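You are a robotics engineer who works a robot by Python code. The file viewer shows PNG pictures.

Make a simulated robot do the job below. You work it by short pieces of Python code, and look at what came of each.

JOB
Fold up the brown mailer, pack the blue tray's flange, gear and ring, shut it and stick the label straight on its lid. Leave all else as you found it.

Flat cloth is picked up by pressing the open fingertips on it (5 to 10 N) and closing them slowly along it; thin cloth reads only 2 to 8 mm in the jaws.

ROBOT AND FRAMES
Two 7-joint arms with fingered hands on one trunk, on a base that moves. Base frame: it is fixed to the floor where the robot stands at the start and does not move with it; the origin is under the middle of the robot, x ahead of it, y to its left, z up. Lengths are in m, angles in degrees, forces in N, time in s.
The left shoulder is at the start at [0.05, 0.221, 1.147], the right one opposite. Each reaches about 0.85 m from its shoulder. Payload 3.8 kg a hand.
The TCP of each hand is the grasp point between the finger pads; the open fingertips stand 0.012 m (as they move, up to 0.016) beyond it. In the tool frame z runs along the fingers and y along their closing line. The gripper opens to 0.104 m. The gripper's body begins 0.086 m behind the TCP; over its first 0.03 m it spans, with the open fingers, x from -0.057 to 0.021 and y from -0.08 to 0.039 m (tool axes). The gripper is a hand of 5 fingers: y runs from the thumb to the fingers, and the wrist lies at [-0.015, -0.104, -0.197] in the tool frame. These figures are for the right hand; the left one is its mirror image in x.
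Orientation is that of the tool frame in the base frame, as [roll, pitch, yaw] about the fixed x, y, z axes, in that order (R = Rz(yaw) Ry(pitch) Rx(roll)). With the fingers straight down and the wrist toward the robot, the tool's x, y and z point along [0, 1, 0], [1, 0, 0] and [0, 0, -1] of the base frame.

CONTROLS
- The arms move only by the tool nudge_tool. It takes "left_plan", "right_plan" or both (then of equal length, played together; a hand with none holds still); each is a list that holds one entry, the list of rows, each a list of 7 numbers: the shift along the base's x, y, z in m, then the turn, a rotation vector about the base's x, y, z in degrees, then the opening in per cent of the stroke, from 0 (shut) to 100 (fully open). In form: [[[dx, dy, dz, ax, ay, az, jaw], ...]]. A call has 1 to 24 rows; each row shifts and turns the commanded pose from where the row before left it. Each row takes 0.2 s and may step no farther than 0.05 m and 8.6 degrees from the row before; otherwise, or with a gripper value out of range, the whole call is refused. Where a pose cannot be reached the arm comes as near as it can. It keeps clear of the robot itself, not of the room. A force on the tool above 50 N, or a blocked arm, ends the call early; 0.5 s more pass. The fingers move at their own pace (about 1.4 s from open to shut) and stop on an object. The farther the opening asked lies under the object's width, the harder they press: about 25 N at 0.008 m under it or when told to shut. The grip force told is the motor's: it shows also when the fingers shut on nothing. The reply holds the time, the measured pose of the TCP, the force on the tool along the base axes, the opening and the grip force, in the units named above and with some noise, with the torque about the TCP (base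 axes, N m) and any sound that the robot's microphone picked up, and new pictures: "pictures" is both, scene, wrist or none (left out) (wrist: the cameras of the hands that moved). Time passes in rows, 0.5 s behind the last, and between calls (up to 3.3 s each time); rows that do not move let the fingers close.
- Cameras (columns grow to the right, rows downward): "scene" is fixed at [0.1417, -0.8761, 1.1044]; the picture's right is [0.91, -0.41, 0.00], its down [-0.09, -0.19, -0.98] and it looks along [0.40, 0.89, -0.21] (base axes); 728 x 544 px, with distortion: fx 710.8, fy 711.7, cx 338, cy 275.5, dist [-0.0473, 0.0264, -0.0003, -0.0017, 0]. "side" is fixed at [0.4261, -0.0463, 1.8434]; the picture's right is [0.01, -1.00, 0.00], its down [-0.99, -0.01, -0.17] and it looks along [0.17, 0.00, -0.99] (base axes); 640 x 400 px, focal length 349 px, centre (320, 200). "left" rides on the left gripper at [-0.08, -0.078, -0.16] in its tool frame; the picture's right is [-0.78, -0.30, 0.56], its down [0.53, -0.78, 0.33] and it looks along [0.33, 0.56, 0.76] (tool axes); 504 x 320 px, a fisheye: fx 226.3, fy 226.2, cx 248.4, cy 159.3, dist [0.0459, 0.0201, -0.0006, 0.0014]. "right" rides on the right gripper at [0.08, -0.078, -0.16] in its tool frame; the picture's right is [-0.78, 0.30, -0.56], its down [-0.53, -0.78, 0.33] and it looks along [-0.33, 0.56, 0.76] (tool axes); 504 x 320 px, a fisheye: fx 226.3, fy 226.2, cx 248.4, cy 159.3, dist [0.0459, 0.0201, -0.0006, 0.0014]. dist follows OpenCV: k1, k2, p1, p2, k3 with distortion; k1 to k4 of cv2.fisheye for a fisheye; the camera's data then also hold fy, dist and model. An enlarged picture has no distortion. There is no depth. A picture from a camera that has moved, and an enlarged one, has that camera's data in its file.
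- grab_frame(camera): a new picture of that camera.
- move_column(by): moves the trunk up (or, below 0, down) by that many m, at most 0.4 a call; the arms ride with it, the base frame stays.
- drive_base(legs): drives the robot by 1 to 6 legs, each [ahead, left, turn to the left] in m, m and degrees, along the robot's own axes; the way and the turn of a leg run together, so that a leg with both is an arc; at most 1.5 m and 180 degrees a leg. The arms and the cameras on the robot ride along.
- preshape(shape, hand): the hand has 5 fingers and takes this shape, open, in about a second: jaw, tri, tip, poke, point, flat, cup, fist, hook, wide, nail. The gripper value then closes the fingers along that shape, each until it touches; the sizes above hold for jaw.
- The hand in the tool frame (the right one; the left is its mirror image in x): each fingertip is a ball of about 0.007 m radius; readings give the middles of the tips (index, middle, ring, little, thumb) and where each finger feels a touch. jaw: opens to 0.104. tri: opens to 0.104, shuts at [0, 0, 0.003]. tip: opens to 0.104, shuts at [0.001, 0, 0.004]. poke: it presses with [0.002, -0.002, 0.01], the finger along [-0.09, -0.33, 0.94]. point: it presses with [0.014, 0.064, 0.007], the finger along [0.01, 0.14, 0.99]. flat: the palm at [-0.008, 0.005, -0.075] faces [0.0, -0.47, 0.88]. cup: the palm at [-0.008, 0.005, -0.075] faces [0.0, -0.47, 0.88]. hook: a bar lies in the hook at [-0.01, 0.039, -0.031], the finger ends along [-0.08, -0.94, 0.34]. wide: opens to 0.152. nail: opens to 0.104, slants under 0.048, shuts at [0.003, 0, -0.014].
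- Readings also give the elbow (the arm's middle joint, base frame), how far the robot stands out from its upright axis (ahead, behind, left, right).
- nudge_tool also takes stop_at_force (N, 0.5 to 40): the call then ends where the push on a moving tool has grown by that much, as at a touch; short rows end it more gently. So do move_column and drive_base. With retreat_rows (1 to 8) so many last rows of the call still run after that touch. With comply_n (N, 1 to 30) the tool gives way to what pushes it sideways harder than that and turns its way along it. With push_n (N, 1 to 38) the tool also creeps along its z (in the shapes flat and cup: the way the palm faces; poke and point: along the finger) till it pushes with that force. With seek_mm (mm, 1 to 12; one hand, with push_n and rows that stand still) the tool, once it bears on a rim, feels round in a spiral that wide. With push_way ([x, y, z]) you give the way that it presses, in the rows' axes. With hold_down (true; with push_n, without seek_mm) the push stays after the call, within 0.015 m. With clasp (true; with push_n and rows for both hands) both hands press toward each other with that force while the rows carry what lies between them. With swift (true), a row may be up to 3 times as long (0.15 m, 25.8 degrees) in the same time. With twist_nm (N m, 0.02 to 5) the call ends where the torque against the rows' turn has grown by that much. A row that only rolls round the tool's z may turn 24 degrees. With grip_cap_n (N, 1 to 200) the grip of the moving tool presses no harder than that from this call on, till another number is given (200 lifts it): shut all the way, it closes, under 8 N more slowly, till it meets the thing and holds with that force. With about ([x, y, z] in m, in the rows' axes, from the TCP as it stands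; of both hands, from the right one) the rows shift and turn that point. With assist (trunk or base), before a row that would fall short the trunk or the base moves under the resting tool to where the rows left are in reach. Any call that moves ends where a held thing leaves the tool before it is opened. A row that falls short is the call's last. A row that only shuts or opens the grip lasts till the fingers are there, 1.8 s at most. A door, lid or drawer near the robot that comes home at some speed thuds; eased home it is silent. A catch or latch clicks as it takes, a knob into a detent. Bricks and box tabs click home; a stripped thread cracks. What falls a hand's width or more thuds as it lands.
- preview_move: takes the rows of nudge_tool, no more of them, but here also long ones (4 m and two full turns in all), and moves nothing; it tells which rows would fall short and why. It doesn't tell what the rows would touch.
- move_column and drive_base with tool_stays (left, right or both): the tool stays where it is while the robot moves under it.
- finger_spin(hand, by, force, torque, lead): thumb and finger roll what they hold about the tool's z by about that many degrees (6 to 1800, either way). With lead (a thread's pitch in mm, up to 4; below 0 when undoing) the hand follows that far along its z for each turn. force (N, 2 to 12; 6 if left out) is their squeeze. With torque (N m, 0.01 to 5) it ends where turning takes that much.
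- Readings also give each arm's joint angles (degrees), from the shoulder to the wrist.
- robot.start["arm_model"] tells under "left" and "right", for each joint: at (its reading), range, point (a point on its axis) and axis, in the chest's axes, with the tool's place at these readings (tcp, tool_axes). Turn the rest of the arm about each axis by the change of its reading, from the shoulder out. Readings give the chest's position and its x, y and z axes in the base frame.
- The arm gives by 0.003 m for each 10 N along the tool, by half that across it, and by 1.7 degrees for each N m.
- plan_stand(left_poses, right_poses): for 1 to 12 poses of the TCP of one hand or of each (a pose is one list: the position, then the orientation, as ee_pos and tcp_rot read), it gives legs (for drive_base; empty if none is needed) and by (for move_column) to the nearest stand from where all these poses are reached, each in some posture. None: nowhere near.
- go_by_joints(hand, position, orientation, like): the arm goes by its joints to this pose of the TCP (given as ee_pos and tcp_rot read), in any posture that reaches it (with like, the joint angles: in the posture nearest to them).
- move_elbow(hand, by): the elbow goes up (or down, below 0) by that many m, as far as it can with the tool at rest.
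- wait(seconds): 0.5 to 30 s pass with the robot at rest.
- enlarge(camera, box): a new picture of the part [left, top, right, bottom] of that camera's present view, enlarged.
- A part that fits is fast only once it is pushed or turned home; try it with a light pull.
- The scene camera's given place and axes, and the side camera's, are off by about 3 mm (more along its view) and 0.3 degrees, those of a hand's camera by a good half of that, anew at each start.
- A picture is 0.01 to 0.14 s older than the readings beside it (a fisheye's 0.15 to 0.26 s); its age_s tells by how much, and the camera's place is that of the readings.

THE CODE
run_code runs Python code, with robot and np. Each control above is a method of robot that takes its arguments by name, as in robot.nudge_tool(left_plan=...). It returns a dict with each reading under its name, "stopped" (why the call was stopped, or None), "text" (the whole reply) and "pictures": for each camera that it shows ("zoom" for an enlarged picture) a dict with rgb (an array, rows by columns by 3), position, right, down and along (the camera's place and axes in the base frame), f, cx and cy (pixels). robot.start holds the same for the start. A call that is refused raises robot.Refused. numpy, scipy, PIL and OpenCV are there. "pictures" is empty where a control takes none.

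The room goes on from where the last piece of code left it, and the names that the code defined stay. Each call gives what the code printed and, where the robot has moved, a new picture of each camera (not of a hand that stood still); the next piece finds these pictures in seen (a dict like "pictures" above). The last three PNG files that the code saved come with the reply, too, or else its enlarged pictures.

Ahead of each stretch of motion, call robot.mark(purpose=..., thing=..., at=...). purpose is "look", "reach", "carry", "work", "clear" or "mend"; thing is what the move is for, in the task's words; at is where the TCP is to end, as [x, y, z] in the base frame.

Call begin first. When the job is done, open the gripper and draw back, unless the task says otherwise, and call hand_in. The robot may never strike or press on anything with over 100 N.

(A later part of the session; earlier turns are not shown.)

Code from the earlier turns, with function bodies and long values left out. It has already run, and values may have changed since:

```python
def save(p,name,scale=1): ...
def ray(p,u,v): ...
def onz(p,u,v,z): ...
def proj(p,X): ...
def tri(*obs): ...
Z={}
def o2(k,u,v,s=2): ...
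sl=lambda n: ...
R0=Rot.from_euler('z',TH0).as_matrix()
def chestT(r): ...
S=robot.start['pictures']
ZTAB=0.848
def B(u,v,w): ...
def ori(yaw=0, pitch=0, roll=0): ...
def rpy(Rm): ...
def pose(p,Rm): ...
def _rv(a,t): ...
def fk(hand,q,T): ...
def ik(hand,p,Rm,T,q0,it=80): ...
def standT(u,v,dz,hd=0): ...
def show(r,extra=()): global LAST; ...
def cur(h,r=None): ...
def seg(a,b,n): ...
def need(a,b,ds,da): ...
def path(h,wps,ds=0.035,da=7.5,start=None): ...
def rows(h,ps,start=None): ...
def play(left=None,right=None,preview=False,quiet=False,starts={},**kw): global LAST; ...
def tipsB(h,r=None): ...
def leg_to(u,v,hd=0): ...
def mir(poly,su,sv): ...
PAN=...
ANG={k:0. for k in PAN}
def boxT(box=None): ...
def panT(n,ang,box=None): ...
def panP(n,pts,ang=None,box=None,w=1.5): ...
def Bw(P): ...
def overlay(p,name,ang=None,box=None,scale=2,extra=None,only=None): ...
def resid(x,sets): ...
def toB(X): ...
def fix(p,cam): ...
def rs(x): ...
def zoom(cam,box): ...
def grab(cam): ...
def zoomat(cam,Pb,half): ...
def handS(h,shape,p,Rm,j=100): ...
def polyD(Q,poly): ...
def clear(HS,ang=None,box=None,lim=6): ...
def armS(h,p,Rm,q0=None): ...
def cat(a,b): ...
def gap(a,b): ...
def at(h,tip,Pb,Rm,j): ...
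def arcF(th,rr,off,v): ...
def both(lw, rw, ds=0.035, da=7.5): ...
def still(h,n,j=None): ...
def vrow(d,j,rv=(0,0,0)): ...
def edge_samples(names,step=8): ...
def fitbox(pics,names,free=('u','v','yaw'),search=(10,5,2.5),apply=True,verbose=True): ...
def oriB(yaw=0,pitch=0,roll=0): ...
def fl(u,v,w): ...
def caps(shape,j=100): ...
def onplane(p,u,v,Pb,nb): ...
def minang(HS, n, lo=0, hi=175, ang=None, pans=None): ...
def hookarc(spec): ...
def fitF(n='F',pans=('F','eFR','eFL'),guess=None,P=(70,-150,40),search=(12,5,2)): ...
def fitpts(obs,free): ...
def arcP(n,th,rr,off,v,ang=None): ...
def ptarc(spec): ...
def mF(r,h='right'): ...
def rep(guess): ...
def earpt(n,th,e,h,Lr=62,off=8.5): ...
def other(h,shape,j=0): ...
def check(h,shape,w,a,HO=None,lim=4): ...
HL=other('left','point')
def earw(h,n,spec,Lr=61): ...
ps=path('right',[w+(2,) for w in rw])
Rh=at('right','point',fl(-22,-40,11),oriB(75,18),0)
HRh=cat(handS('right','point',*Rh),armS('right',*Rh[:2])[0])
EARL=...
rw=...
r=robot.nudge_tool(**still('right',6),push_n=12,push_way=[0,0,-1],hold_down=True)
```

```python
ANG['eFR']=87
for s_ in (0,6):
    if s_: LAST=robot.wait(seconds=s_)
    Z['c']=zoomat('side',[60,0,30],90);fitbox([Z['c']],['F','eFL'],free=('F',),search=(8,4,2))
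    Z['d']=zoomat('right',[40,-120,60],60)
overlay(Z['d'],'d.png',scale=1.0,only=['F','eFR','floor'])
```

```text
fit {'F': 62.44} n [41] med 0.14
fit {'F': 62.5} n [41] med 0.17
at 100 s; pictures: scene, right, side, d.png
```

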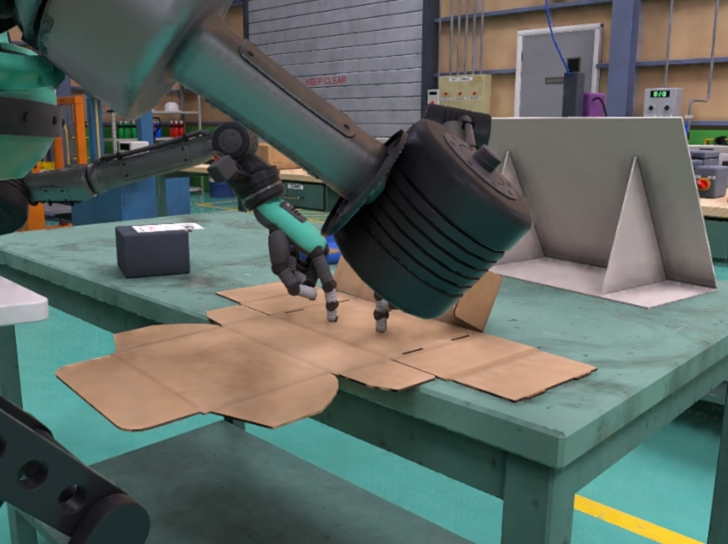

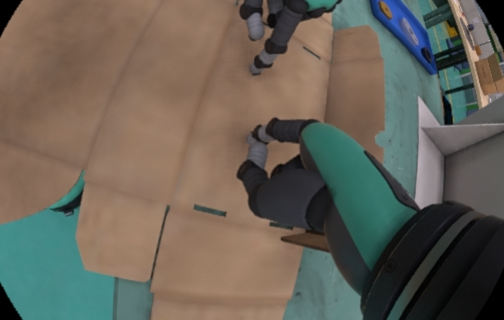

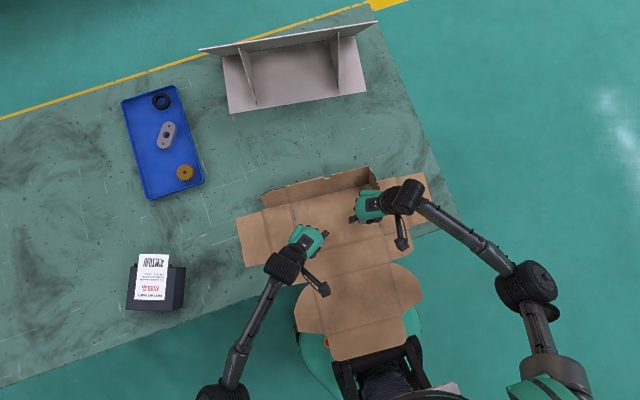

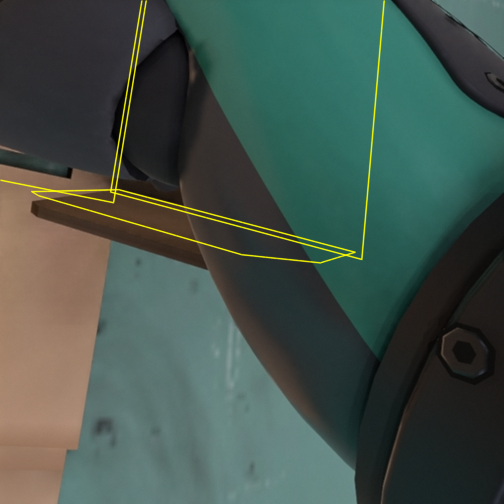

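```python
ANG['eFR']=84
EARL=[(62.5,0,50,24,-25,20),(72,3,46,9,-25,26),(80,18,44,8.5,-22,28),(80,38,44,8.5,-18,28),(77,60,45,9,-14,26),(73,85,46,9,-10,24),(70,110,47,9.5,-10,22),(66,136,48,10,-10,20),(63,162,48,10.5,-10,20)]
lw=earw('left','eFL',EARL)
pL,RL=cur('left')
pre=[(pL+[0,0,0.035],RL,0,2),at('left','point',fl(40,140,112),oriB(-35,16),0),at('left','point',fl(118,178,100),oriB(-25,18),0)]
HR=other('right','point')
ps=path('left',pre+[lw[0]+(3,)])
print([min(list(check('left','point',w,ANG,lim=30)[0].values())+[30]) for w in ps])
robot.mark(purpose='reach',thing='brown mailer: left front ear',at=lw[0][0].tolist())
r=play(left=path('left',pre),quiet=True);print(tipsB('left')[0])
robot.mark(purpose='work',thing='brown mailer: fold the left front ear',at=lw[-1][0].tolist())
ps=path('left',[lw[0]+(3,)]+[w+(2,) for w in lw[1:]])
r=play(left=ps+[ps[-1]]*2)
ANG.update(F=63,eFL=160)
Z['c']=zoomat('side',[0,0,3],115);fitbox([Z['c']],['iL','iR','eKL','eKR'])
Z['d']=zoomat('left',[65,75,50],70);overlay(Z['d'],'d.png',scale=1.2,only=['F','eFL','floor'])
```

```text
[16.0, 30, 30, 30, 30, 30, 30, 30, 30, 13.3, 4.5, 5.2]
[113.4857 170.9096  88.3826]
t 107.2 stopped: None
  left B [11.2 84.9 80.4] F [-0.4 -0.1  0. ] w 0.0001 g 0.0 point q [ 55.  18. -45.  82.  39. -94.  27.]
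     idx [65.2 57.  58.7] thumb [44.6 58.3 95.2]
  right B [-41.8 -96.7  28.3] F [-1.5  0.3 10.4] w 0.0961 g 0.1 point q [ 49.  29. -48.  88.  61. -84. -31.]
     idx [-35.7 -34.7  11.4] thumb [-45.7 -56.1  45.4]
  * left_mean force [-0.37, -0.21, -0.34]
  * left_touch [[-0.0169, 0.069, 0.0032], None, None, None, None]
  * right_mean force [-1.27, -1.14, 10.9]
  * right_still pressing with 12
  * right_touch [[0.0111, 0.0693, 0.0055], None, None, None, None]
  * left joints allow a turn about the tool's z of [80.0, -90.0]
fit {'u': -13.62, 'v': -2.12, 'yaw': -3.36} n [81] med 0.32
at 107 s; pictures: scene, right, left, side, d.png
```

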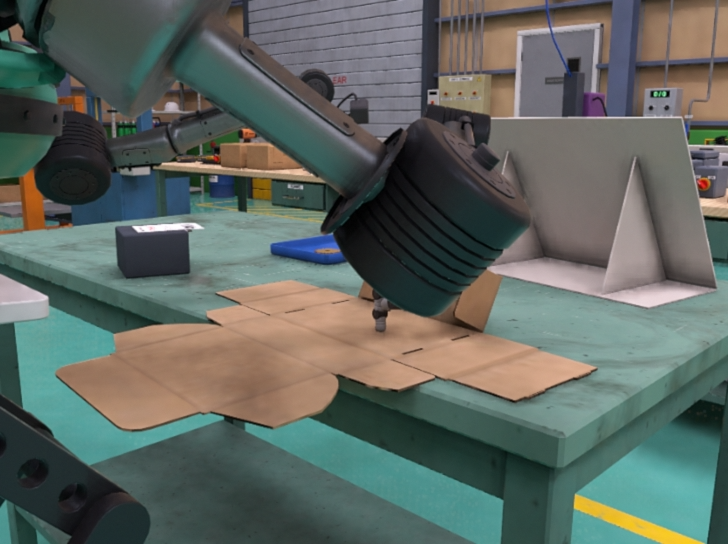

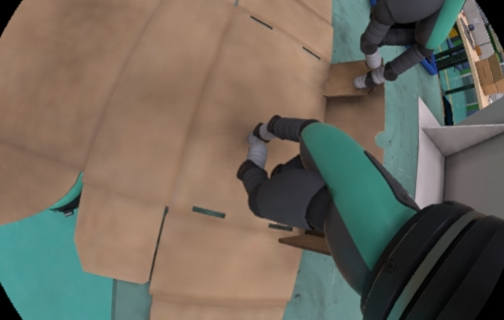

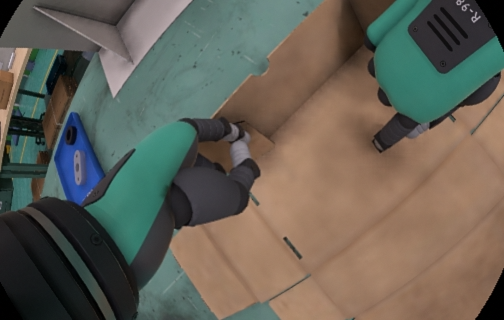

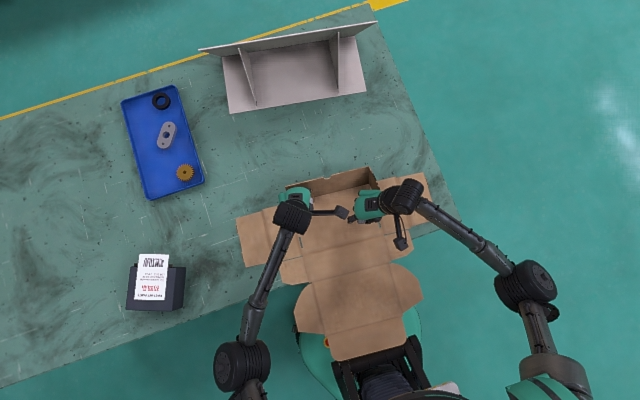

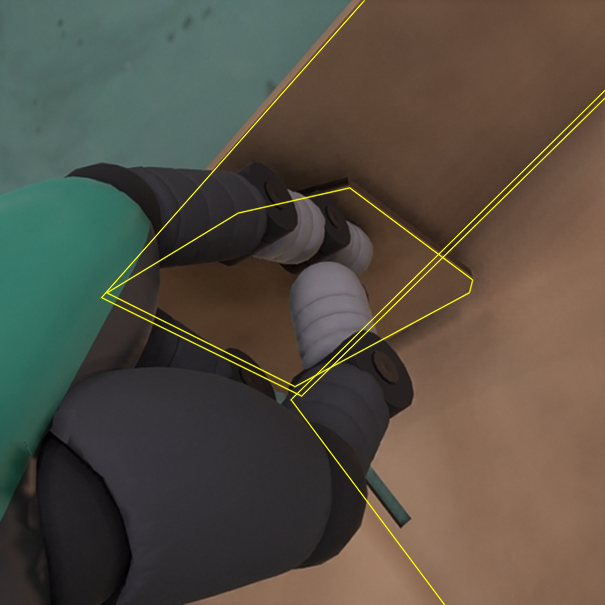

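```python
Z['lab']=zoom('side',[110,240,206,320]);Z['labs']=zoom('scene',[105,205,215,285])
save(Z['lab'],'a.png',1.5);save(Z['labs'],'b.png',1.2)
```

```text
at 107 s; pictures: a.png, b.png
```

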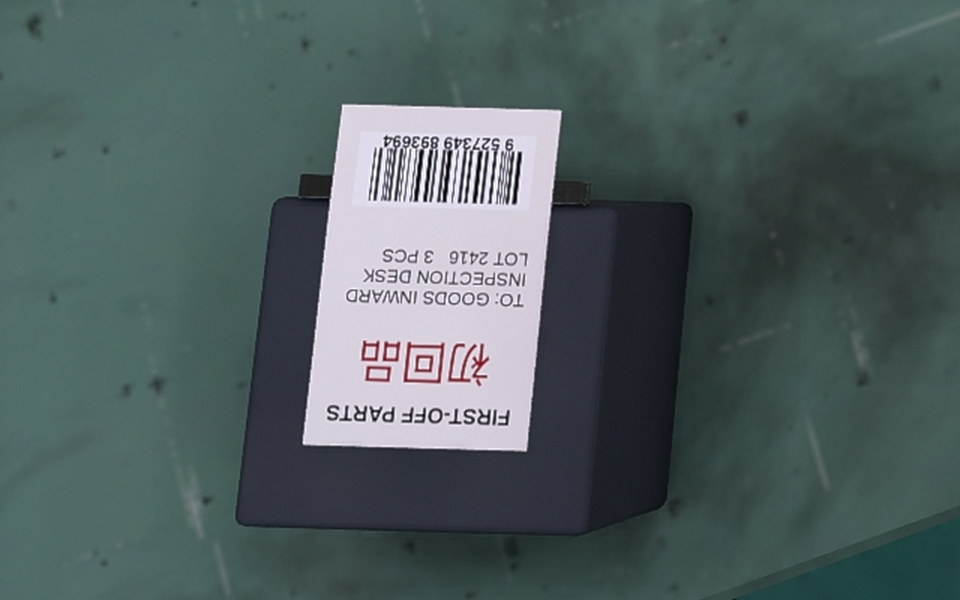

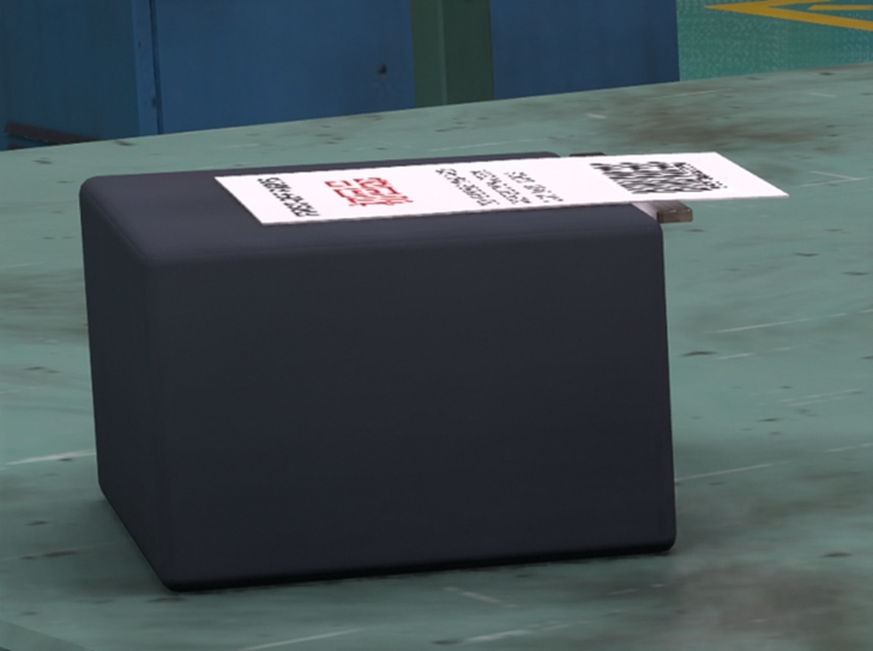

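```python
LABC=[]
for a_,b_ in [((342,104),(714,153)),((561,110),(789,196)),((527,451),(262,223)),((302,444),(215,177))]:
    X,e=tri(o2('lab',*a_,1.5),o2('labs',*b_,1.2));LABC.append(toB(X)[0]);print(toB(X).round(1),np.round(e,4))
LABC=np.array(LABC);print([np.linalg.norm(LABC[i]-LABC[i-1]).round(1) for i in range(4)])
zl=LABC[:,2].mean()
DISP=np.array([toB(onz(*o2('lab',*q,1.5),ZTAB+(zl-3)/1000))[0] for q in [(273,198),(617,206),(588,535),(235,526)]]);print(DISP.round())
print('bar',[toB(onz(*o2('lab',*q,1.5),ZTAB+(zl-1)/1000))[0].round() for q in [(302,174),(586,181)]])
TRAY=np.array([toB(onz(fix(S['side'],'side'),*q,0.868))[0] for q in [(120,101),(175,84),(206,181),(148,201)]]);print(TRAY.round())
SIGN=np.array([toB(onz(fix(S['side'],'side'),*q,0.85))[0] for q in [(229,113),(366,91),(354,35),(222,56)]]);print(SIGN.round())
TABLE=np.array([(-131,-347),(-195,1400),(560,1400),(560,-322)])
OBST={'table':(TABLE,-130,0),'disp':(DISP[:,:2],0,zl),'label':(LABC[:,:2],zl-1,zl),'tray':(TRAY[:,:2],0,21),'sign':(SIGN[:,:2],0,260),'knee':(np.array([(-388,-135),(-388,135),(-520,135),(-520,-135)]),-120,-30)}
def clear(HS,ang=None,box=None,lim=6):
    X,rad,nm=HS;out={}
    for n in PAN:
        T=panT(n,ang or ANG,box);L=(X-T[:3,3])@T[:3,:3]
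        d=np.hypot(polyD(L[:,:2],PAN[n][3]),np.maximum(abs(L[:,2]-1.5)-1.5,0))-rad
        for m in set(nm[d<lim]): out[n+':'+m]=round(float(d[nm==m].min()),1)
    for n,(poly,z0,z1) in OBST.items():
        d=np.hypot(polyD(X[:,:2],poly),np.maximum(np.maximum(X[:,2]-z1,z0-X[:,2]),0))-rad
        for m in set(nm[d<lim]): out[n+':'+m]=round(float(d[nm==m].min()),1)
    return out
def sweep(h,shape,ps,a=None,HO=None,lim=8):
    q=None;res={};g=(999,);emax=0
    for i,w in enumerate(ps):
        A,q,e=armS(h,*w[:2],q);HA=cat(handS(h,shape,*w[:3]),A);emax=max(emax,e)
        for k,v in clear(HA,a[i] if isinstance(a,list) else a,lim=lim).items():
            if k not in res or v<res[k][0]: res[k]=(v,i)
        if HO is not None: g=min(g,gap(HO,HA)+(i,))
    print('rows',len(ps),'near',res,'gap',g,'ikerr',round(emax*1000),'q',q.round())
ANG.update(F=63,eFL=85)
def flappt(K,off=8.5,v=155,uf=-245): return panP('fL',[(uf,v,1.5-off)],{**ANG,'K':K})[0]
lw=[at('left','point',fl(45,62,66),oriB(-12,20),0)+(2,),at('left','point',fl(-5,75,85),oriB(-25,15),0),at('left','point',fl(-150,185,75),oriB(-60,-20),0),at('left','point',fl(-243,208,22),oriB(-78,-42),0),at('left','point',fl(-245,200,-16),oriB(-80,-52),0),at('left','point',flappt(0,13),oriB(-80,-55),0)+(2,)]
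ps=path('left',lw);sweep('left','point',ps,ANG,HR)
lift=[at('left','point',flappt(K),oriB(-80,pt),0) for K,pt in ((5,-55),(15,-54),(25,-53),(35,-52),(45,-51),(55,-50),(65,-49))]
sweep('left','point',lift,[{**ANG,'K':K} for K in range(5,66,10)],HR)
print(clear(HR,{**ANG,'K':68},lim=20))
```

```text
[[ 45.1 520.5  75.2]] [0.0001 0.0001]
[[ 20.4 448.4  75.2]] [0.0001 0.0001]
[[-87.9 485.3  76.2]] [0.0001 0.0001]
[[-62.7 557.6  76.2]] [0.0002 0.0002]
[np.float64(114.0), np.float64(76.2), np.float64(114.4), np.float64(76.6)]
[[  21.  551.   73.]
 [ -17.  439.   73.]
 [-121.  474.   73.]
 [ -82.  587.   73.]]
bar [array([ 26., 539.,  75.]), array([ -6., 446.,  75.])]
[[513. 505.  20.]
 [517. 336.  20.]
 [199. 321.  20.]
 [192. 492.  20.]]
[[ 388.  208.    2.]
 [ 331. -209.    2.]
 [ 521. -234.    2.]
 [ 576.  180.    2.]]
rows 19 near {'fL:idx': (-1.6, 18)} gap (66, 'wrist', 'cam', 0) ikerr 0 q [  -9.   36.   -6.   78.  131.  -87. -117.]
rows 7 near {'fL:idx': (-5.4, 0)} gap (235, 'palm', 'idx', 6) ikerr 0 q [ -0.  51.  -5.  99. 137. -74. -91.]
{'floor:idx': -0.4, 'table:idx': 2.6}
at 107 s; pictures: none, as the robot has not moved
```

```python
lw[-2]=at('left','point',fl(-245,200,-20),oriB(-78,-54),0);lw[-1]=at('left','point',flappt(0,19),oriB(-78,-56),0)+(2,)
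ps=path('left',lw)
res=robot.preview_move(left_plan=[rows('left',ps)]);print(res['text'][:300])
robot.mark(purpose='reach',thing='brown mailer: lid and back wall',at=lw[-1][0].tolist())
r=play(left=ps)
Z['d']=zoomat('left',flappt(0),80);save(Z['d'],'d.png',1)
```

```text
every row is in reach
left fingertips at the last pose, as now bent (base frame): [[0.27, -0.007, 0.833], [0.251, 0.081, 0.807], [0.263, 0.093, 0.809], [0.272, 0.101, 0.81], [0.248, 0.027, 0.822]]
t 112.0 stopped: None
  left B [-241.9  200.7  -67.8] F [ 0.2 -0.3  0.1] w 0.0957 g 0.1 point q [ -11.   33.   -3.   78.  129.  -87. -117.]
     idx [-249.3  163.9  -15.7] thumb [-260.8  202.2  -26.8]
  right B [-40.7 -96.3  28.6] F [-0.4  0.3 13. ] w 0.0961 g 0.0 point q [ 49.  29. -47.  89.  61. -84. -31.]
     idx [-34.9 -35.1  11.6] thumb [-44.7 -55.8  45.9]
  * right_still pressing with 12
  * right_touch [[0.0112, 0.0692, 0.0047], None, None, None, None]
  * left joints allow a turn about the tool's z of [80.0, -120.0]
at 112 s; pictures: scene, left, side, d.png
```

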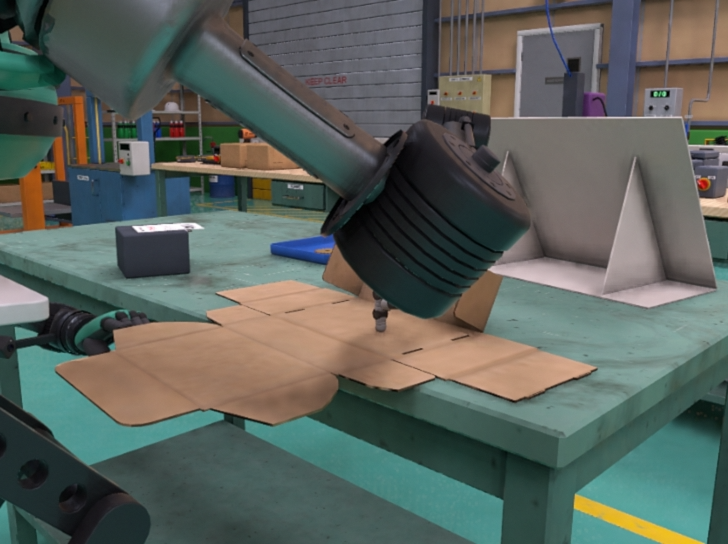

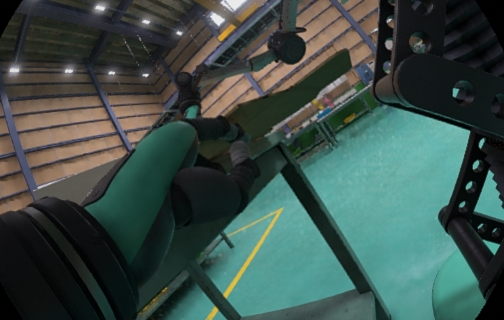

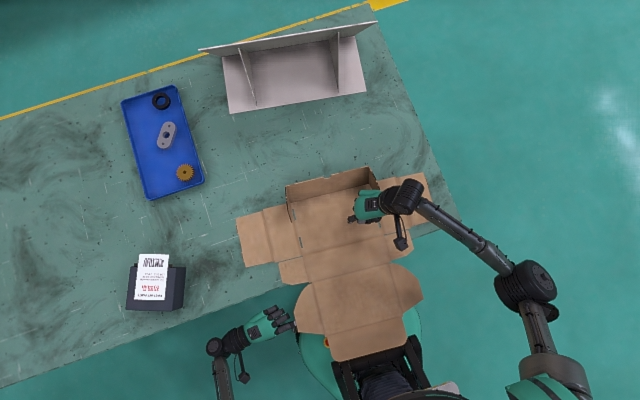

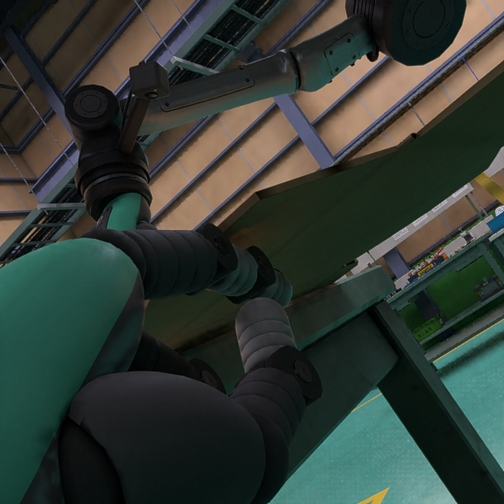

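```python
lift=[at('left','point',flappt(K,12,uf=-241),oriB(-78,pt),0) for K,pt in ((4,-56),(10,-56),(17,-56),(25,-55),(33,-55),(41,-54),(49,-53),(57,-52),(64,-51))]
robot.mark(purpose='work',thing='brown mailer: fold the back wall',at=lift[-1][0].tolist())
r=play(left=lift+[lift[-1]]*3)
ANG.update(K=62,lid=1)
Z['c']=zoomat('side',[-60,0,60],140);fitbox([Z['c']],['iL','iR','oL','oR']);fitbox([Z['c']],['lid','tuck','fR','fL','eKL','eKR'],free=('K','lid','fL'),search=(12,6,3))
overlay(Z['c'],'c.png',scale=1.5)
```

```text
t 114.9 stopped: None
  left B [-158.6  207.5   98.2] F [-1.7  0.6 -0.8] w 0.0 g 0.1 point q [ -4.  45.   2.  99. 133. -76. -90.]
     idx [-166.4  166.6  148.1] thumb [-177.1  206.1  139.4]
  right B [-40.6 -96.4  28.5] F [-0.8 -1.  11.9] w 0.0961 g 0.1 point q [ 49.  29. -47.  89.  61. -84. -30.]
     idx [-34.3 -34.5  11.6] thumb [-44.5 -55.7  45.6]
  * left_mean force [-1.28, 0.86, -1.53]
  * left_touch [[-0.0113, 0.0712, 0.0053], None, None, None, None]
  * right_mean force [-0.25, -1.75, 11.74]
  * right_still pressing with 12
  * right_touch [[0.0109, 0.069, 0.0045], None, None, None, None]
  * left joints allow a turn about the tool's z of [110.0, -80.0]
fit {'u': -13.37, 'v': -2.13, 'yaw': -3.38} n [76] med 0.44
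fit {'K': 54.58, 'lid': 7.23, 'fL': 14.66} n [93] med 0.51
at 115 s; pictures: scene, left, side, c.png
```

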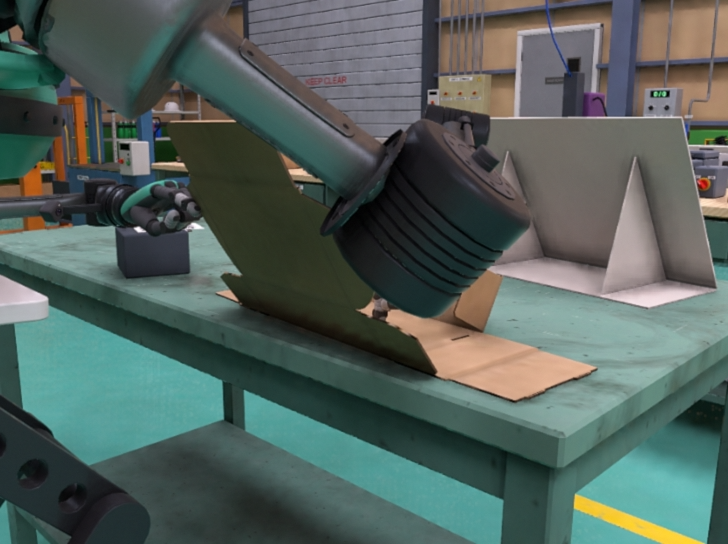

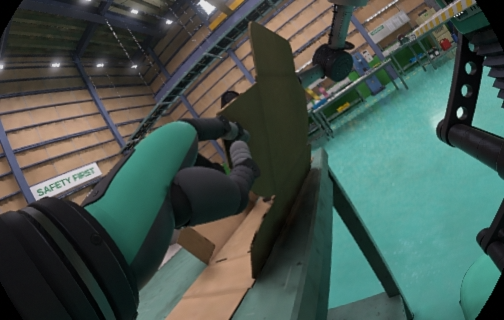

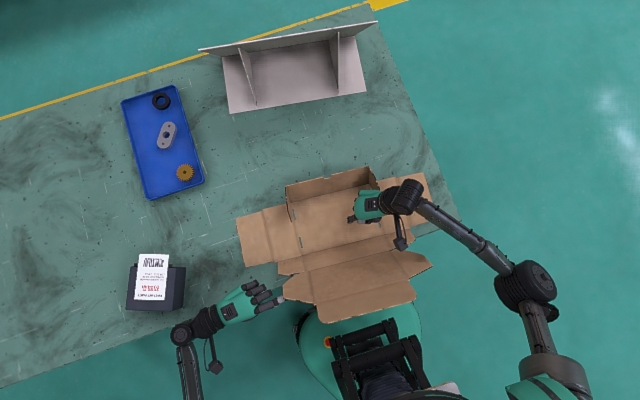

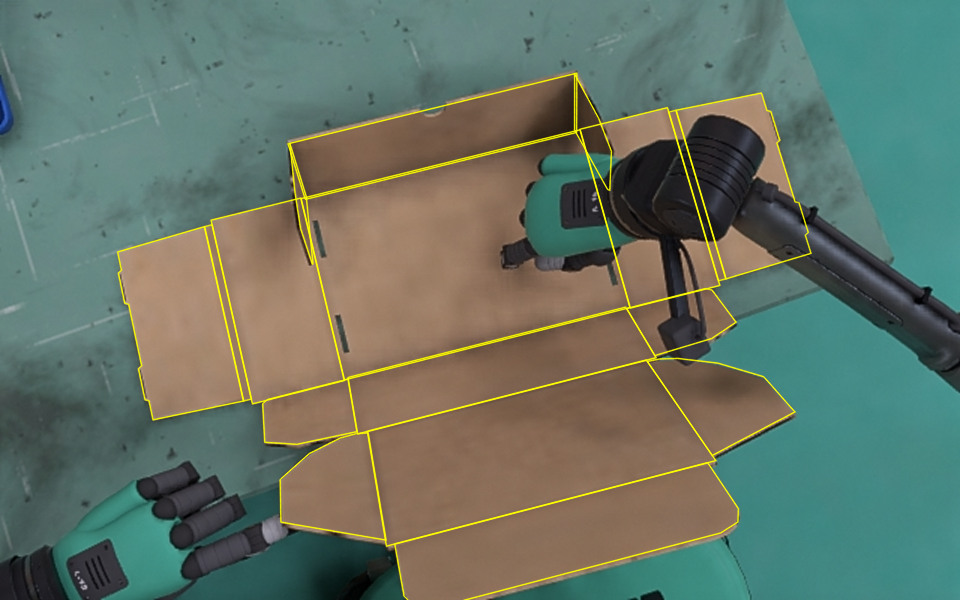

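```python
print(clear(HR,{**ANG,'K':65,'lid':7},lim=25))
def liftw(spec,v=153): return [at('left','point',flappt0(K,off,v),oriB(-78,pt),0) for K,off,pt in spec]
def flappt0(K,off,v=153,uf=-241): return panP('fL',[(uf,v,1.5-off)],{**ANG,'K':K,'lid':0,'fL':0})[0]
up=liftw([(69,12,-50),(74,12,-50)]);dn=liftw([(64,12,-51),(54,12,-52),(44,12,-53),(34,12,-54),(25,12,-55),(17,14,-55)])
robot.mark(purpose='work',thing='brown mailer: fold the back wall',at=up[-1][0].tolist())
r=play(left=up+[up[-1]]+dn+[dn[-1]]*2,quiet=True);print(mF(r,'left'),r.get('left_touch'))
ANG.update(K=22,lid=1,fL=2)
Z['c']=zoomat('side',[-80,0,30],150);fitbox([Z['c']],['iL','iR','oL','oR']);Z['l']=zoomat('scene',[-230,-50,60],190)
fitbox([Z['c'],Z['l']],['lid','tuck','fR','fL','eKL','eKR'],free=('K','lid','fL'),search=(14,6,3))
overlay(Z['l'],'c.png',scale=1,only=['K','lid','tuck','fR','fL','eKR'])
for u_,v_,yw,pt in [(-10,-165,80,10),(-10,-185,80,10),(-20,-185,70,15),(-10,-192,80,0),(0,-192,70,10)]:
    w=at('right','point',fl(u_,v_,11),oriB(yw,pt),0);print(u_,v_,yw,pt);sweep('right','point',[w]*5,[{**ANG,'K':K,'lid':4} for K in (90,105,115,125,136)],lim=15)
```

```text
{'floor:idx': -0.4, 'lid:cam': 13.4, 'tuck:cam': 14.0, 'eFR:lit': 23.3, 'fR:cam': 13.5, 'table:idx': 2.6}
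[-0.43  0.06 -0.73] None
fit {'u': -13.3, 'v': -2.1, 'yaw': -3.39} n [78] med 0.37
fit {'K': 20.19, 'lid': -0.63, 'fL': 5.29} n [74, 60] med 0.55
-10 -165 80 10
rows 5 near {'oR:idx': (0.7, 0), 'table:idx': (3.7, 0), 'eKR:th': (6.6, 4), 'fR:palm': (7.2, 3), 'eKR:idx': (7.5, 4), 'fR:ring': (6.2, 4), 'fR:lit': (12.4, 4), 'fR:mid': (10.6, 4)} gap (999,) ikerr 0 q [ 43.  44. -37.  85.  76. -81. -54.]
-10 -185 80 10
rows 5 near {'oR:idx': (0.7, 0), 'sR:idx': (8.6, 0), 'iR:idx': (14.5, 0), 'table:idx': (3.7, 0), 'eKR:idx': (14.9, 4)} gap (999,) ikerr 0 q [ 42.  46. -36.  85.  78. -81. -57.]
-20 -185 70 15
rows 5 near {'oR:idx': (0.7, 0), 'sR:idx': (8.7, 0), 'iR:idx': (14.5, 0), 'table:idx': (3.7, 0), 'eKR:idx': (4.5, 4), 'eKR:th': (6.7, 4)} gap (999,) ikerr 0 q [ 39.  48. -37.  94.  72. -81. -40.]
-10 -192 80 0
rows 5 near {'oR:idx': (0.7, 0), 'sR:idx': (3.2, 0), 'iR:idx': (8.2, 0), 'table:idx': (3.7, 0)} gap (999,) ikerr 0 q [ 37.  47. -31.  81.  87. -77. -66.]
0 -192 70 10
rows 5 near {'oR:idx': (0.7, 0), 'sR:idx': (3.2, 0), 'iR:idx': (8.2, 0), 'table:idx': (3.7, 0)} gap (999,) ikerr 0 q [ 39.  48. -34.  88.  75. -78. -47.]
at 117 s; pictures: scene, right, left, side, c.png
```

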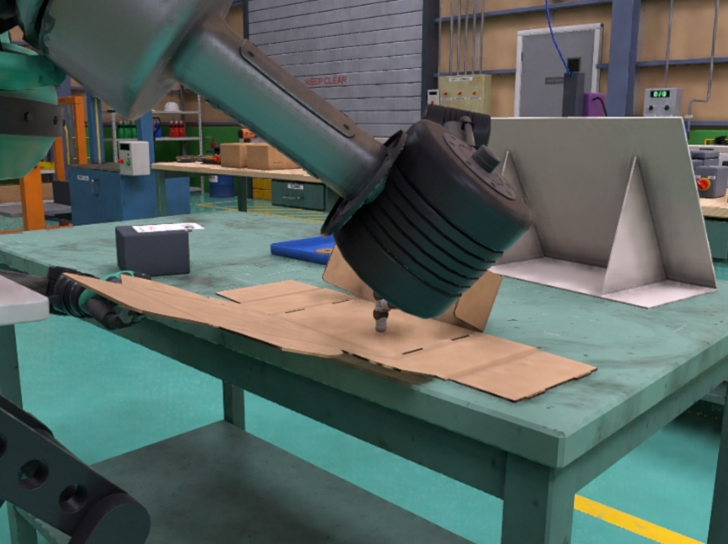

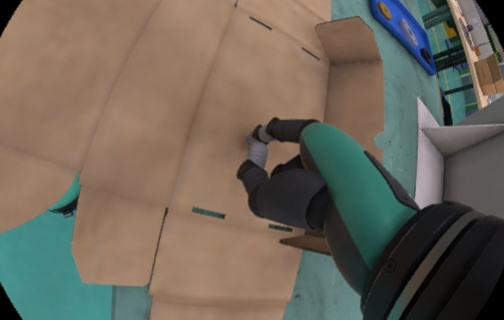

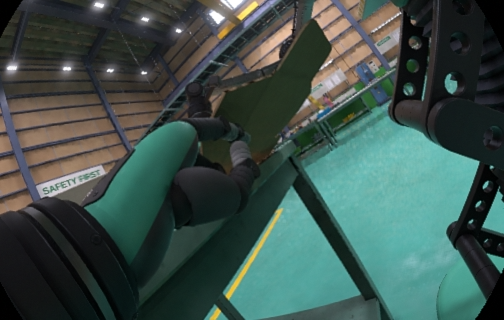

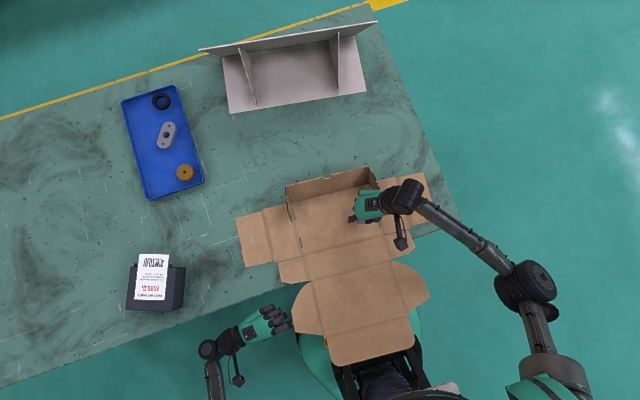

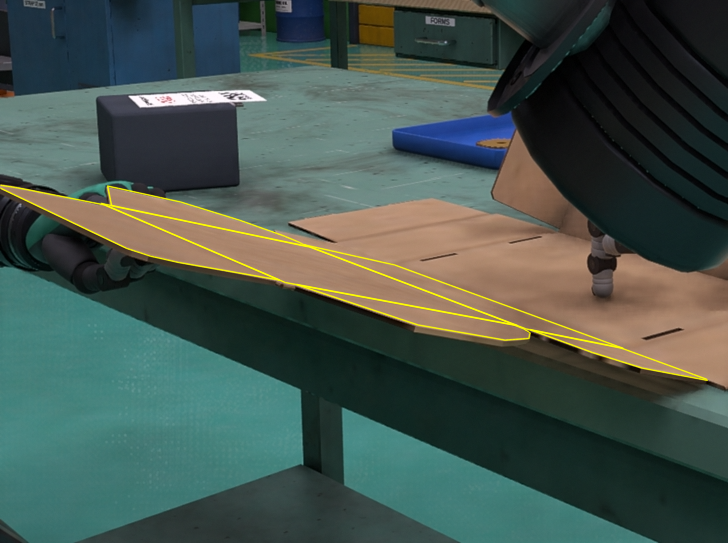

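```python
Rh=at('right','point',fl(-5,-183,11),oriB(80,12),0)
pR,RR=cur('right')
rw=[(pR+[0,0,0.03]+R0@[-0.012,0,0],RR,0,2),at('right','point',fl(-48,-110,42),oriB(76,14),0),at('right','point',fl(-30,-172,40),oriB(80,12),0),at('right','point',fl(-5,-183,28),oriB(80,12),0)]
sweep('right','point',path('right',rw),ANG,lim=15)
HRh=cat(handS('right','point',*Rh),armS('right',*Rh[:2])[0])
spec=[(K,12 if K<100 else 11,np.interp(K,[20,70,135],[-55,-50,-36])) for K in np.arange(27,140,8)]
up=liftw(spec);sweep('left','point',up,[{**ANG,'K':K-3,'lid':3,'fL':9} for K,_,_ in spec],HRh,lim=25);print(spec[-1])
robot.mark(purpose='work',thing='brown mailer: hold the side panel down',at=Rh[0].tolist())
r=play(right=path('right',rw),quiet=True)
r=play(right=path('right',[at('right','point',fl(-5,-183,13),oriB(80,12),0)]),quiet=True)
r=robot.nudge_tool(**still('right',8),push_n=18,push_way=[0,0,-1],hold_down=True);show(r)
Z['c']=zoomat('side',[-80,0,30],150);fitbox([Z['c']],['iL','iR','oL','oR'])
```

```text
rows 8 near {'floor:idx': (14.4, 0)} gap (999,) ikerr 0 q [ 45.  44. -36.  85.  76. -85. -54.]
rows 15 near {'fL:th': (23.7, 14), 'fL:mid': (15.3, 8), 'fL:idx': (4.9, 13), 'fL:ring': (24.3, 13)} gap (336, 'idx', 'idx', 14) ikerr 0 q [ 50.  31. -27.  49. 113. -84. -90.]
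(np.int64(139), 11, np.float64(-36.0))
t 122.5 stopped: None
  left B [-232.   200.5  -15.6] F [-0.1 -0.7  0. ] w 0.096 g 0.0 point q [ -15.   37.   -0.   90.  132.  -83. -109.]
     idx [-240.3  163.2   35.3] thumb [-250.5  201.7   25.6]
  right B [ -29.  -245.4   22.1] F [-3.7 -5.9 20.9] w 0.0 g 0.0 point q [ 42.  44. -36.  83.  77. -82. -58.]
     idx [ -28.1 -182.2   10.4] thumb [ -37.3 -207.5   43.5]
  * left_mean force [0.14, 0.12, -0.03]
  * right_mean force [-0.1, -3.62, 13.35]
  * right_still pressing with 18
  * right_touch [[0.0132, 0.0679, 0.0062], None, None, None, None]
  * right joints allow a turn about the tool's z of [260.0, -120.0]
fit {'u': -13.37, 'v': -1.87, 'yaw': -3.4} n [69] med 0.28
at 123 s; pictures: scene, right, side, 262_zoom.png
```

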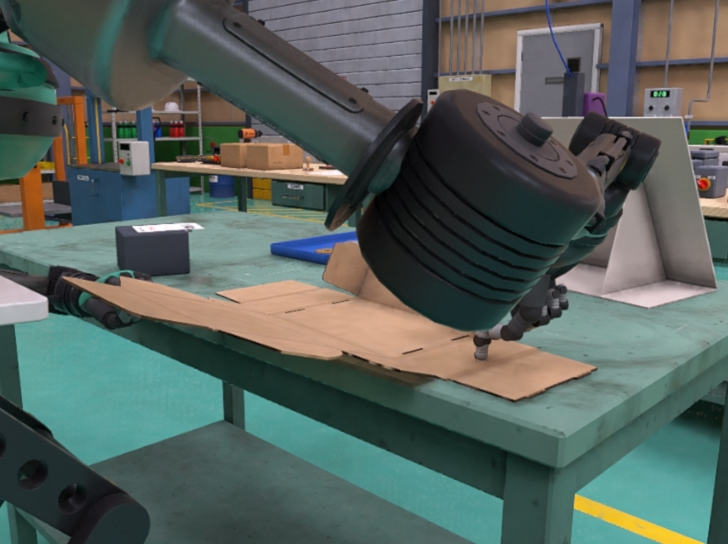

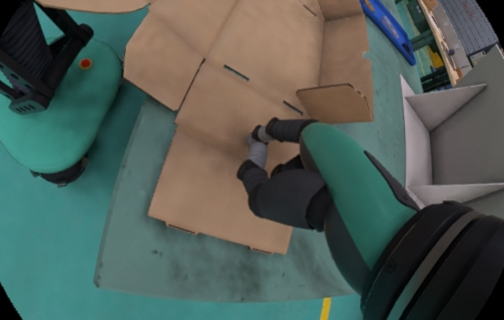

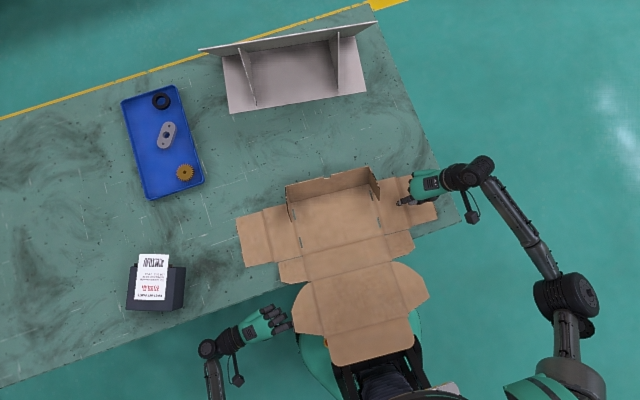

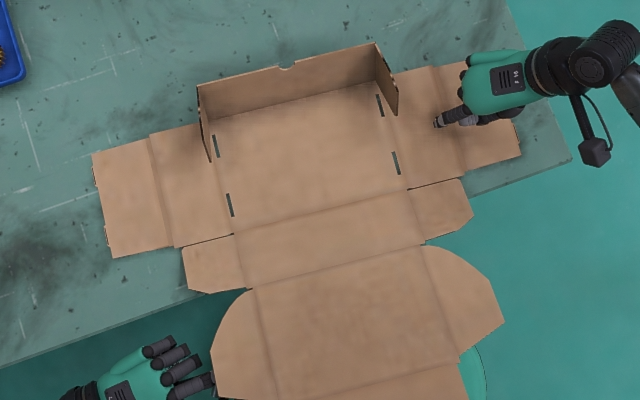

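```python
up=liftw(spec)
robot.mark(purpose='work',thing='brown mailer: fold the back wall',at=up[-1][0].tolist())
r=play(left=up[:12]+[up[11]]*2,quiet=True);print(spec[11],mF(r,'left'),r.get('left_touch'),r['stopped'])
ANG.update(K=110,lid=4,fL=10)
Z['c']=zoomat('side',[0,0,60],140);fitbox([Z['c']],['iL','iR','oL','oR']);Z['l']=zoomat('scene',[-30,-50,150],220)
overlay(Z['c'],'c.png',scale=1.4)
```

```text
(np.int64(115), 11, np.float64(-40.30769230769231)) [-1.08  0.34  0.34] [[-0.0106, 0.0684, 0.0061], None, None, None, None] None
fit {'u': 16.64, 'v': 3.97, 'yaw': -11.66} n [70] med 0.33
at 127 s; pictures: scene, right, left, side, c.png
```

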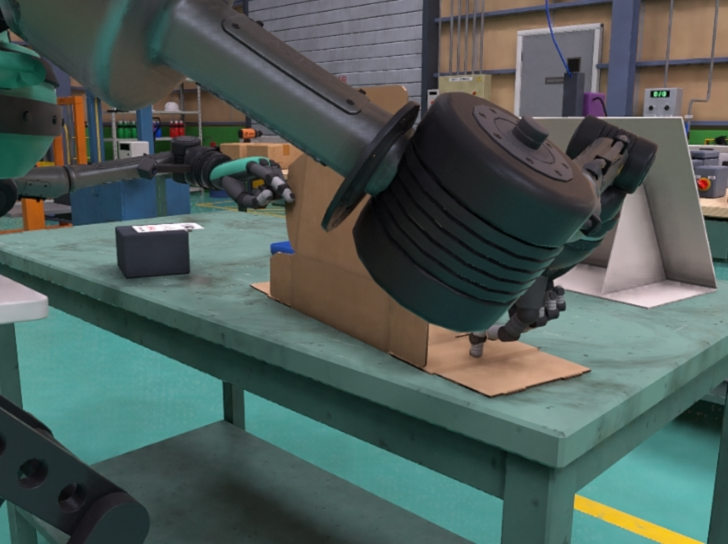

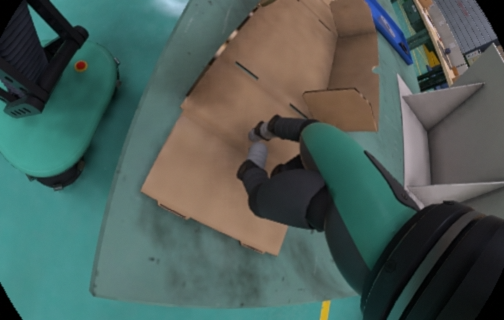

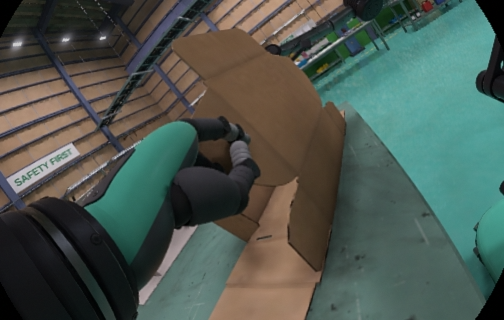

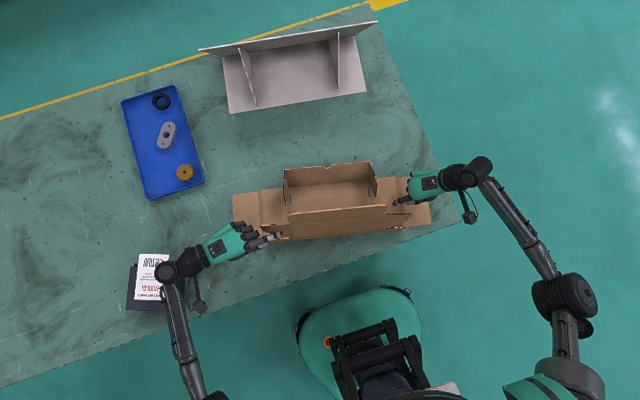

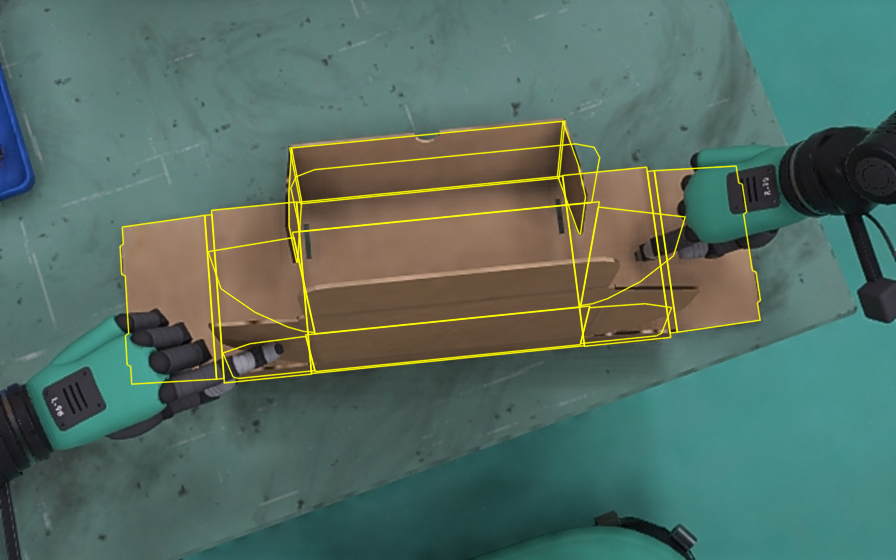

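```python
def inbox(P): return (np.c_[np.atleast_2d(P),np.ones(len(np.atleast_2d(P)))]@np.linalg.inv(boxT()).T)[:,:3]
ANG.update(K=91,lid=4,fL=10);fitbox([Z['c']],['lid','tuck','fR','eKR'],free=('K',),search=(8,4))
t=inbox(tipsB('left')[0])[0];rr=np.hypot(t[0]+77.5,t[2]-1.5);a0=np.degrees(np.arctan2(t[2]-1.5,-(t[0]+77.5)));print(t.round(1),rr,a0,inbox(tipsB('right')[0]).round())
r=robot.nudge_tool(**still('right',3),push_n=24,push_way=[0,0,-1],hold_down=True);LAST=r
def karc(a,rr,v): return fl(-77.5-rr*np.cos(np.radians(a)),v,1.5+rr*np.sin(np.radians(a)))
up=[at('left','point',karc(a0+da,rr-dr,t[1]),oriB(yw,pt),0)+(2,) for da,dr,yw,pt in ((8,3,-70,-39),(16,5,-70,-38),(24,6,-70,-37),(32,7,-70,-36))]
ps=path('left',up);sweep('left','point',ps,[{**ANG,'K':ANG['K']+4*(i+1)} for i in range(8)],lim=12)
r=play(left=ps+[ps[-1]]*2,quiet=True);print(mF(r,'left'),r.get('left_touch'),r['stopped'])
ANG.update(K=122)
Z['c']=zoomat('side',[0,0,60],140);fitbox([Z['c']],['iL','iR','oL','oR']);fitbox([Z['c']],['lid','tuck','fR','fL'],free=('K',),search=(20,8,4))
overlay(Z['c'],'c.png',scale=1.4)
```

```text
fit {'K': 90.92} n [15] med 0.42
[-69.  138.9 154.7] 153.4605070858925 93.16015386818728 [[  -4. -182.   11.]]
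rows 8 near {'fL:mid': (2.5, 0), 'fL:idx': (-4.5, 5)} gap (999,) ikerr 0 q [ 55.  27. -27.  41. 110. -85. -92.]
[-0.49  0.52  0.98] [[-0.0099, 0.0655, 0.0054], None, None, None, None] None
fit {'u': 21.55, 'v': -0.96, 'yaw': -13.65} n [67] med 0.21
fit {'K': 122.34} n [57] med 0.28
at 130 s; pictures: scene, right, left, side, c.png
```

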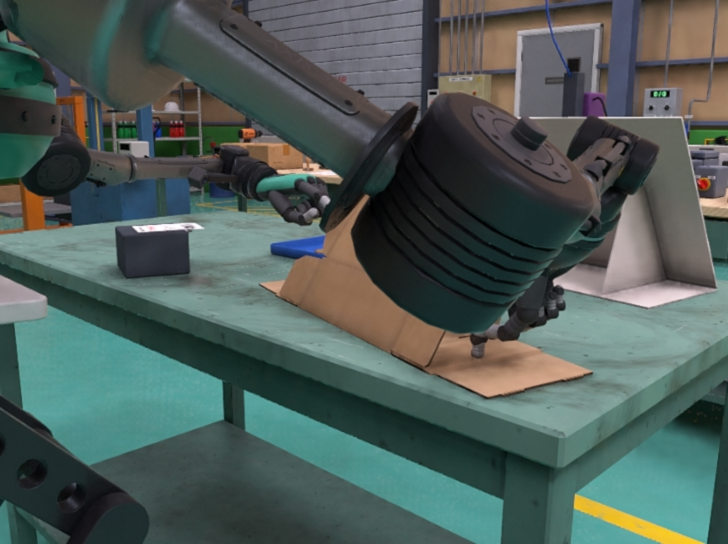

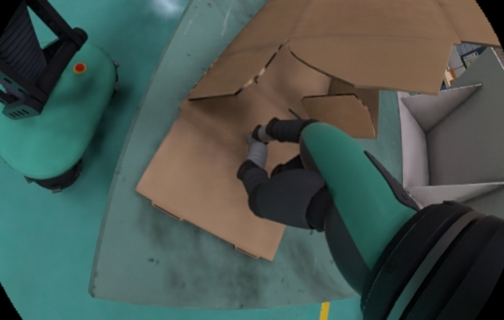

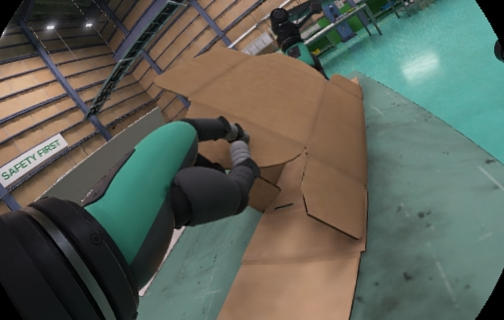

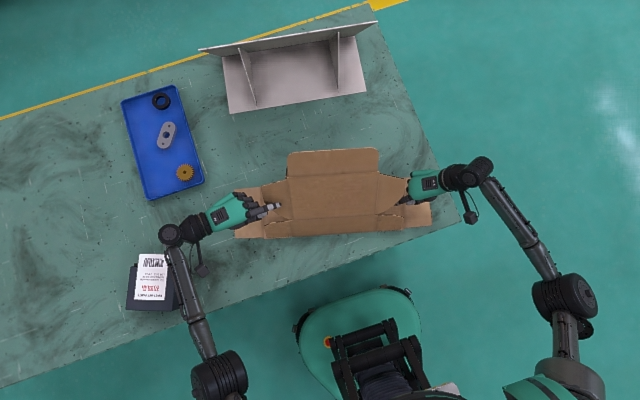

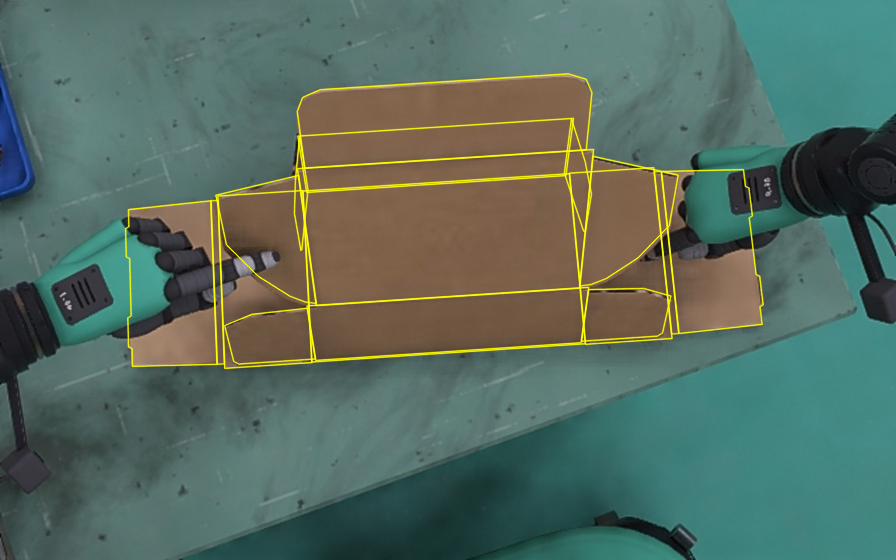

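```python
HR=other('right','point');print(clear(HR,{**ANG,'K':137,'lid':5},lim=15))
t=inbox(tipsB('left')[0])[0];rr=np.hypot(t[0]+77.5,t[2]-1.5);a0=np.degrees(np.arctan2(t[2]-1.5,-(t[0]+77.5)));print(t.round(1),rr,a0)
up=[at('left','point',karc(a0+da,rr-dr,t[1]),oriB(yw,pt),0)+(2,) for da,dr,yw,pt in ((8,1,-68,-35),(15,2,-68,-34))]
ps=path('left',up)
r=play(left=ps+[ps[-1]]*2,quiet=True);print(mF(r,'left'),r.get('left_touch'),r['stopped'])
ANG.update(K=135)
Z['c']=zoomat('side',[0,0,60],140);fitbox([Z['c']],['iL','iR','oL','oR']);fitbox([Z['c']],['lid','tuck','fR','fL'],free=('K',),search=(12,8,4))
Z['d']=zoomat('left',fl(-40,150,50),70);overlay(Z['d'],'d.png',scale=1.2,only=['K','eKL','lid','fL'])
```

```text
{'oR:idx': -1.0, 'sR:idx': 9.9, 'table:idx': 2.0}
[ -3.5 142.3 122. ] 141.44435413551437 121.55663617347203
None [[-0.0101, 0.062, 0.0052], None, None, None, None] None
fit {'u': 21.49, 'v': -0.91, 'yaw': -13.63} n [55] med 0.25
fit {'K': 133.73} n [61] med 0.47
at 131 s; pictures: scene, left, side, d.png
```

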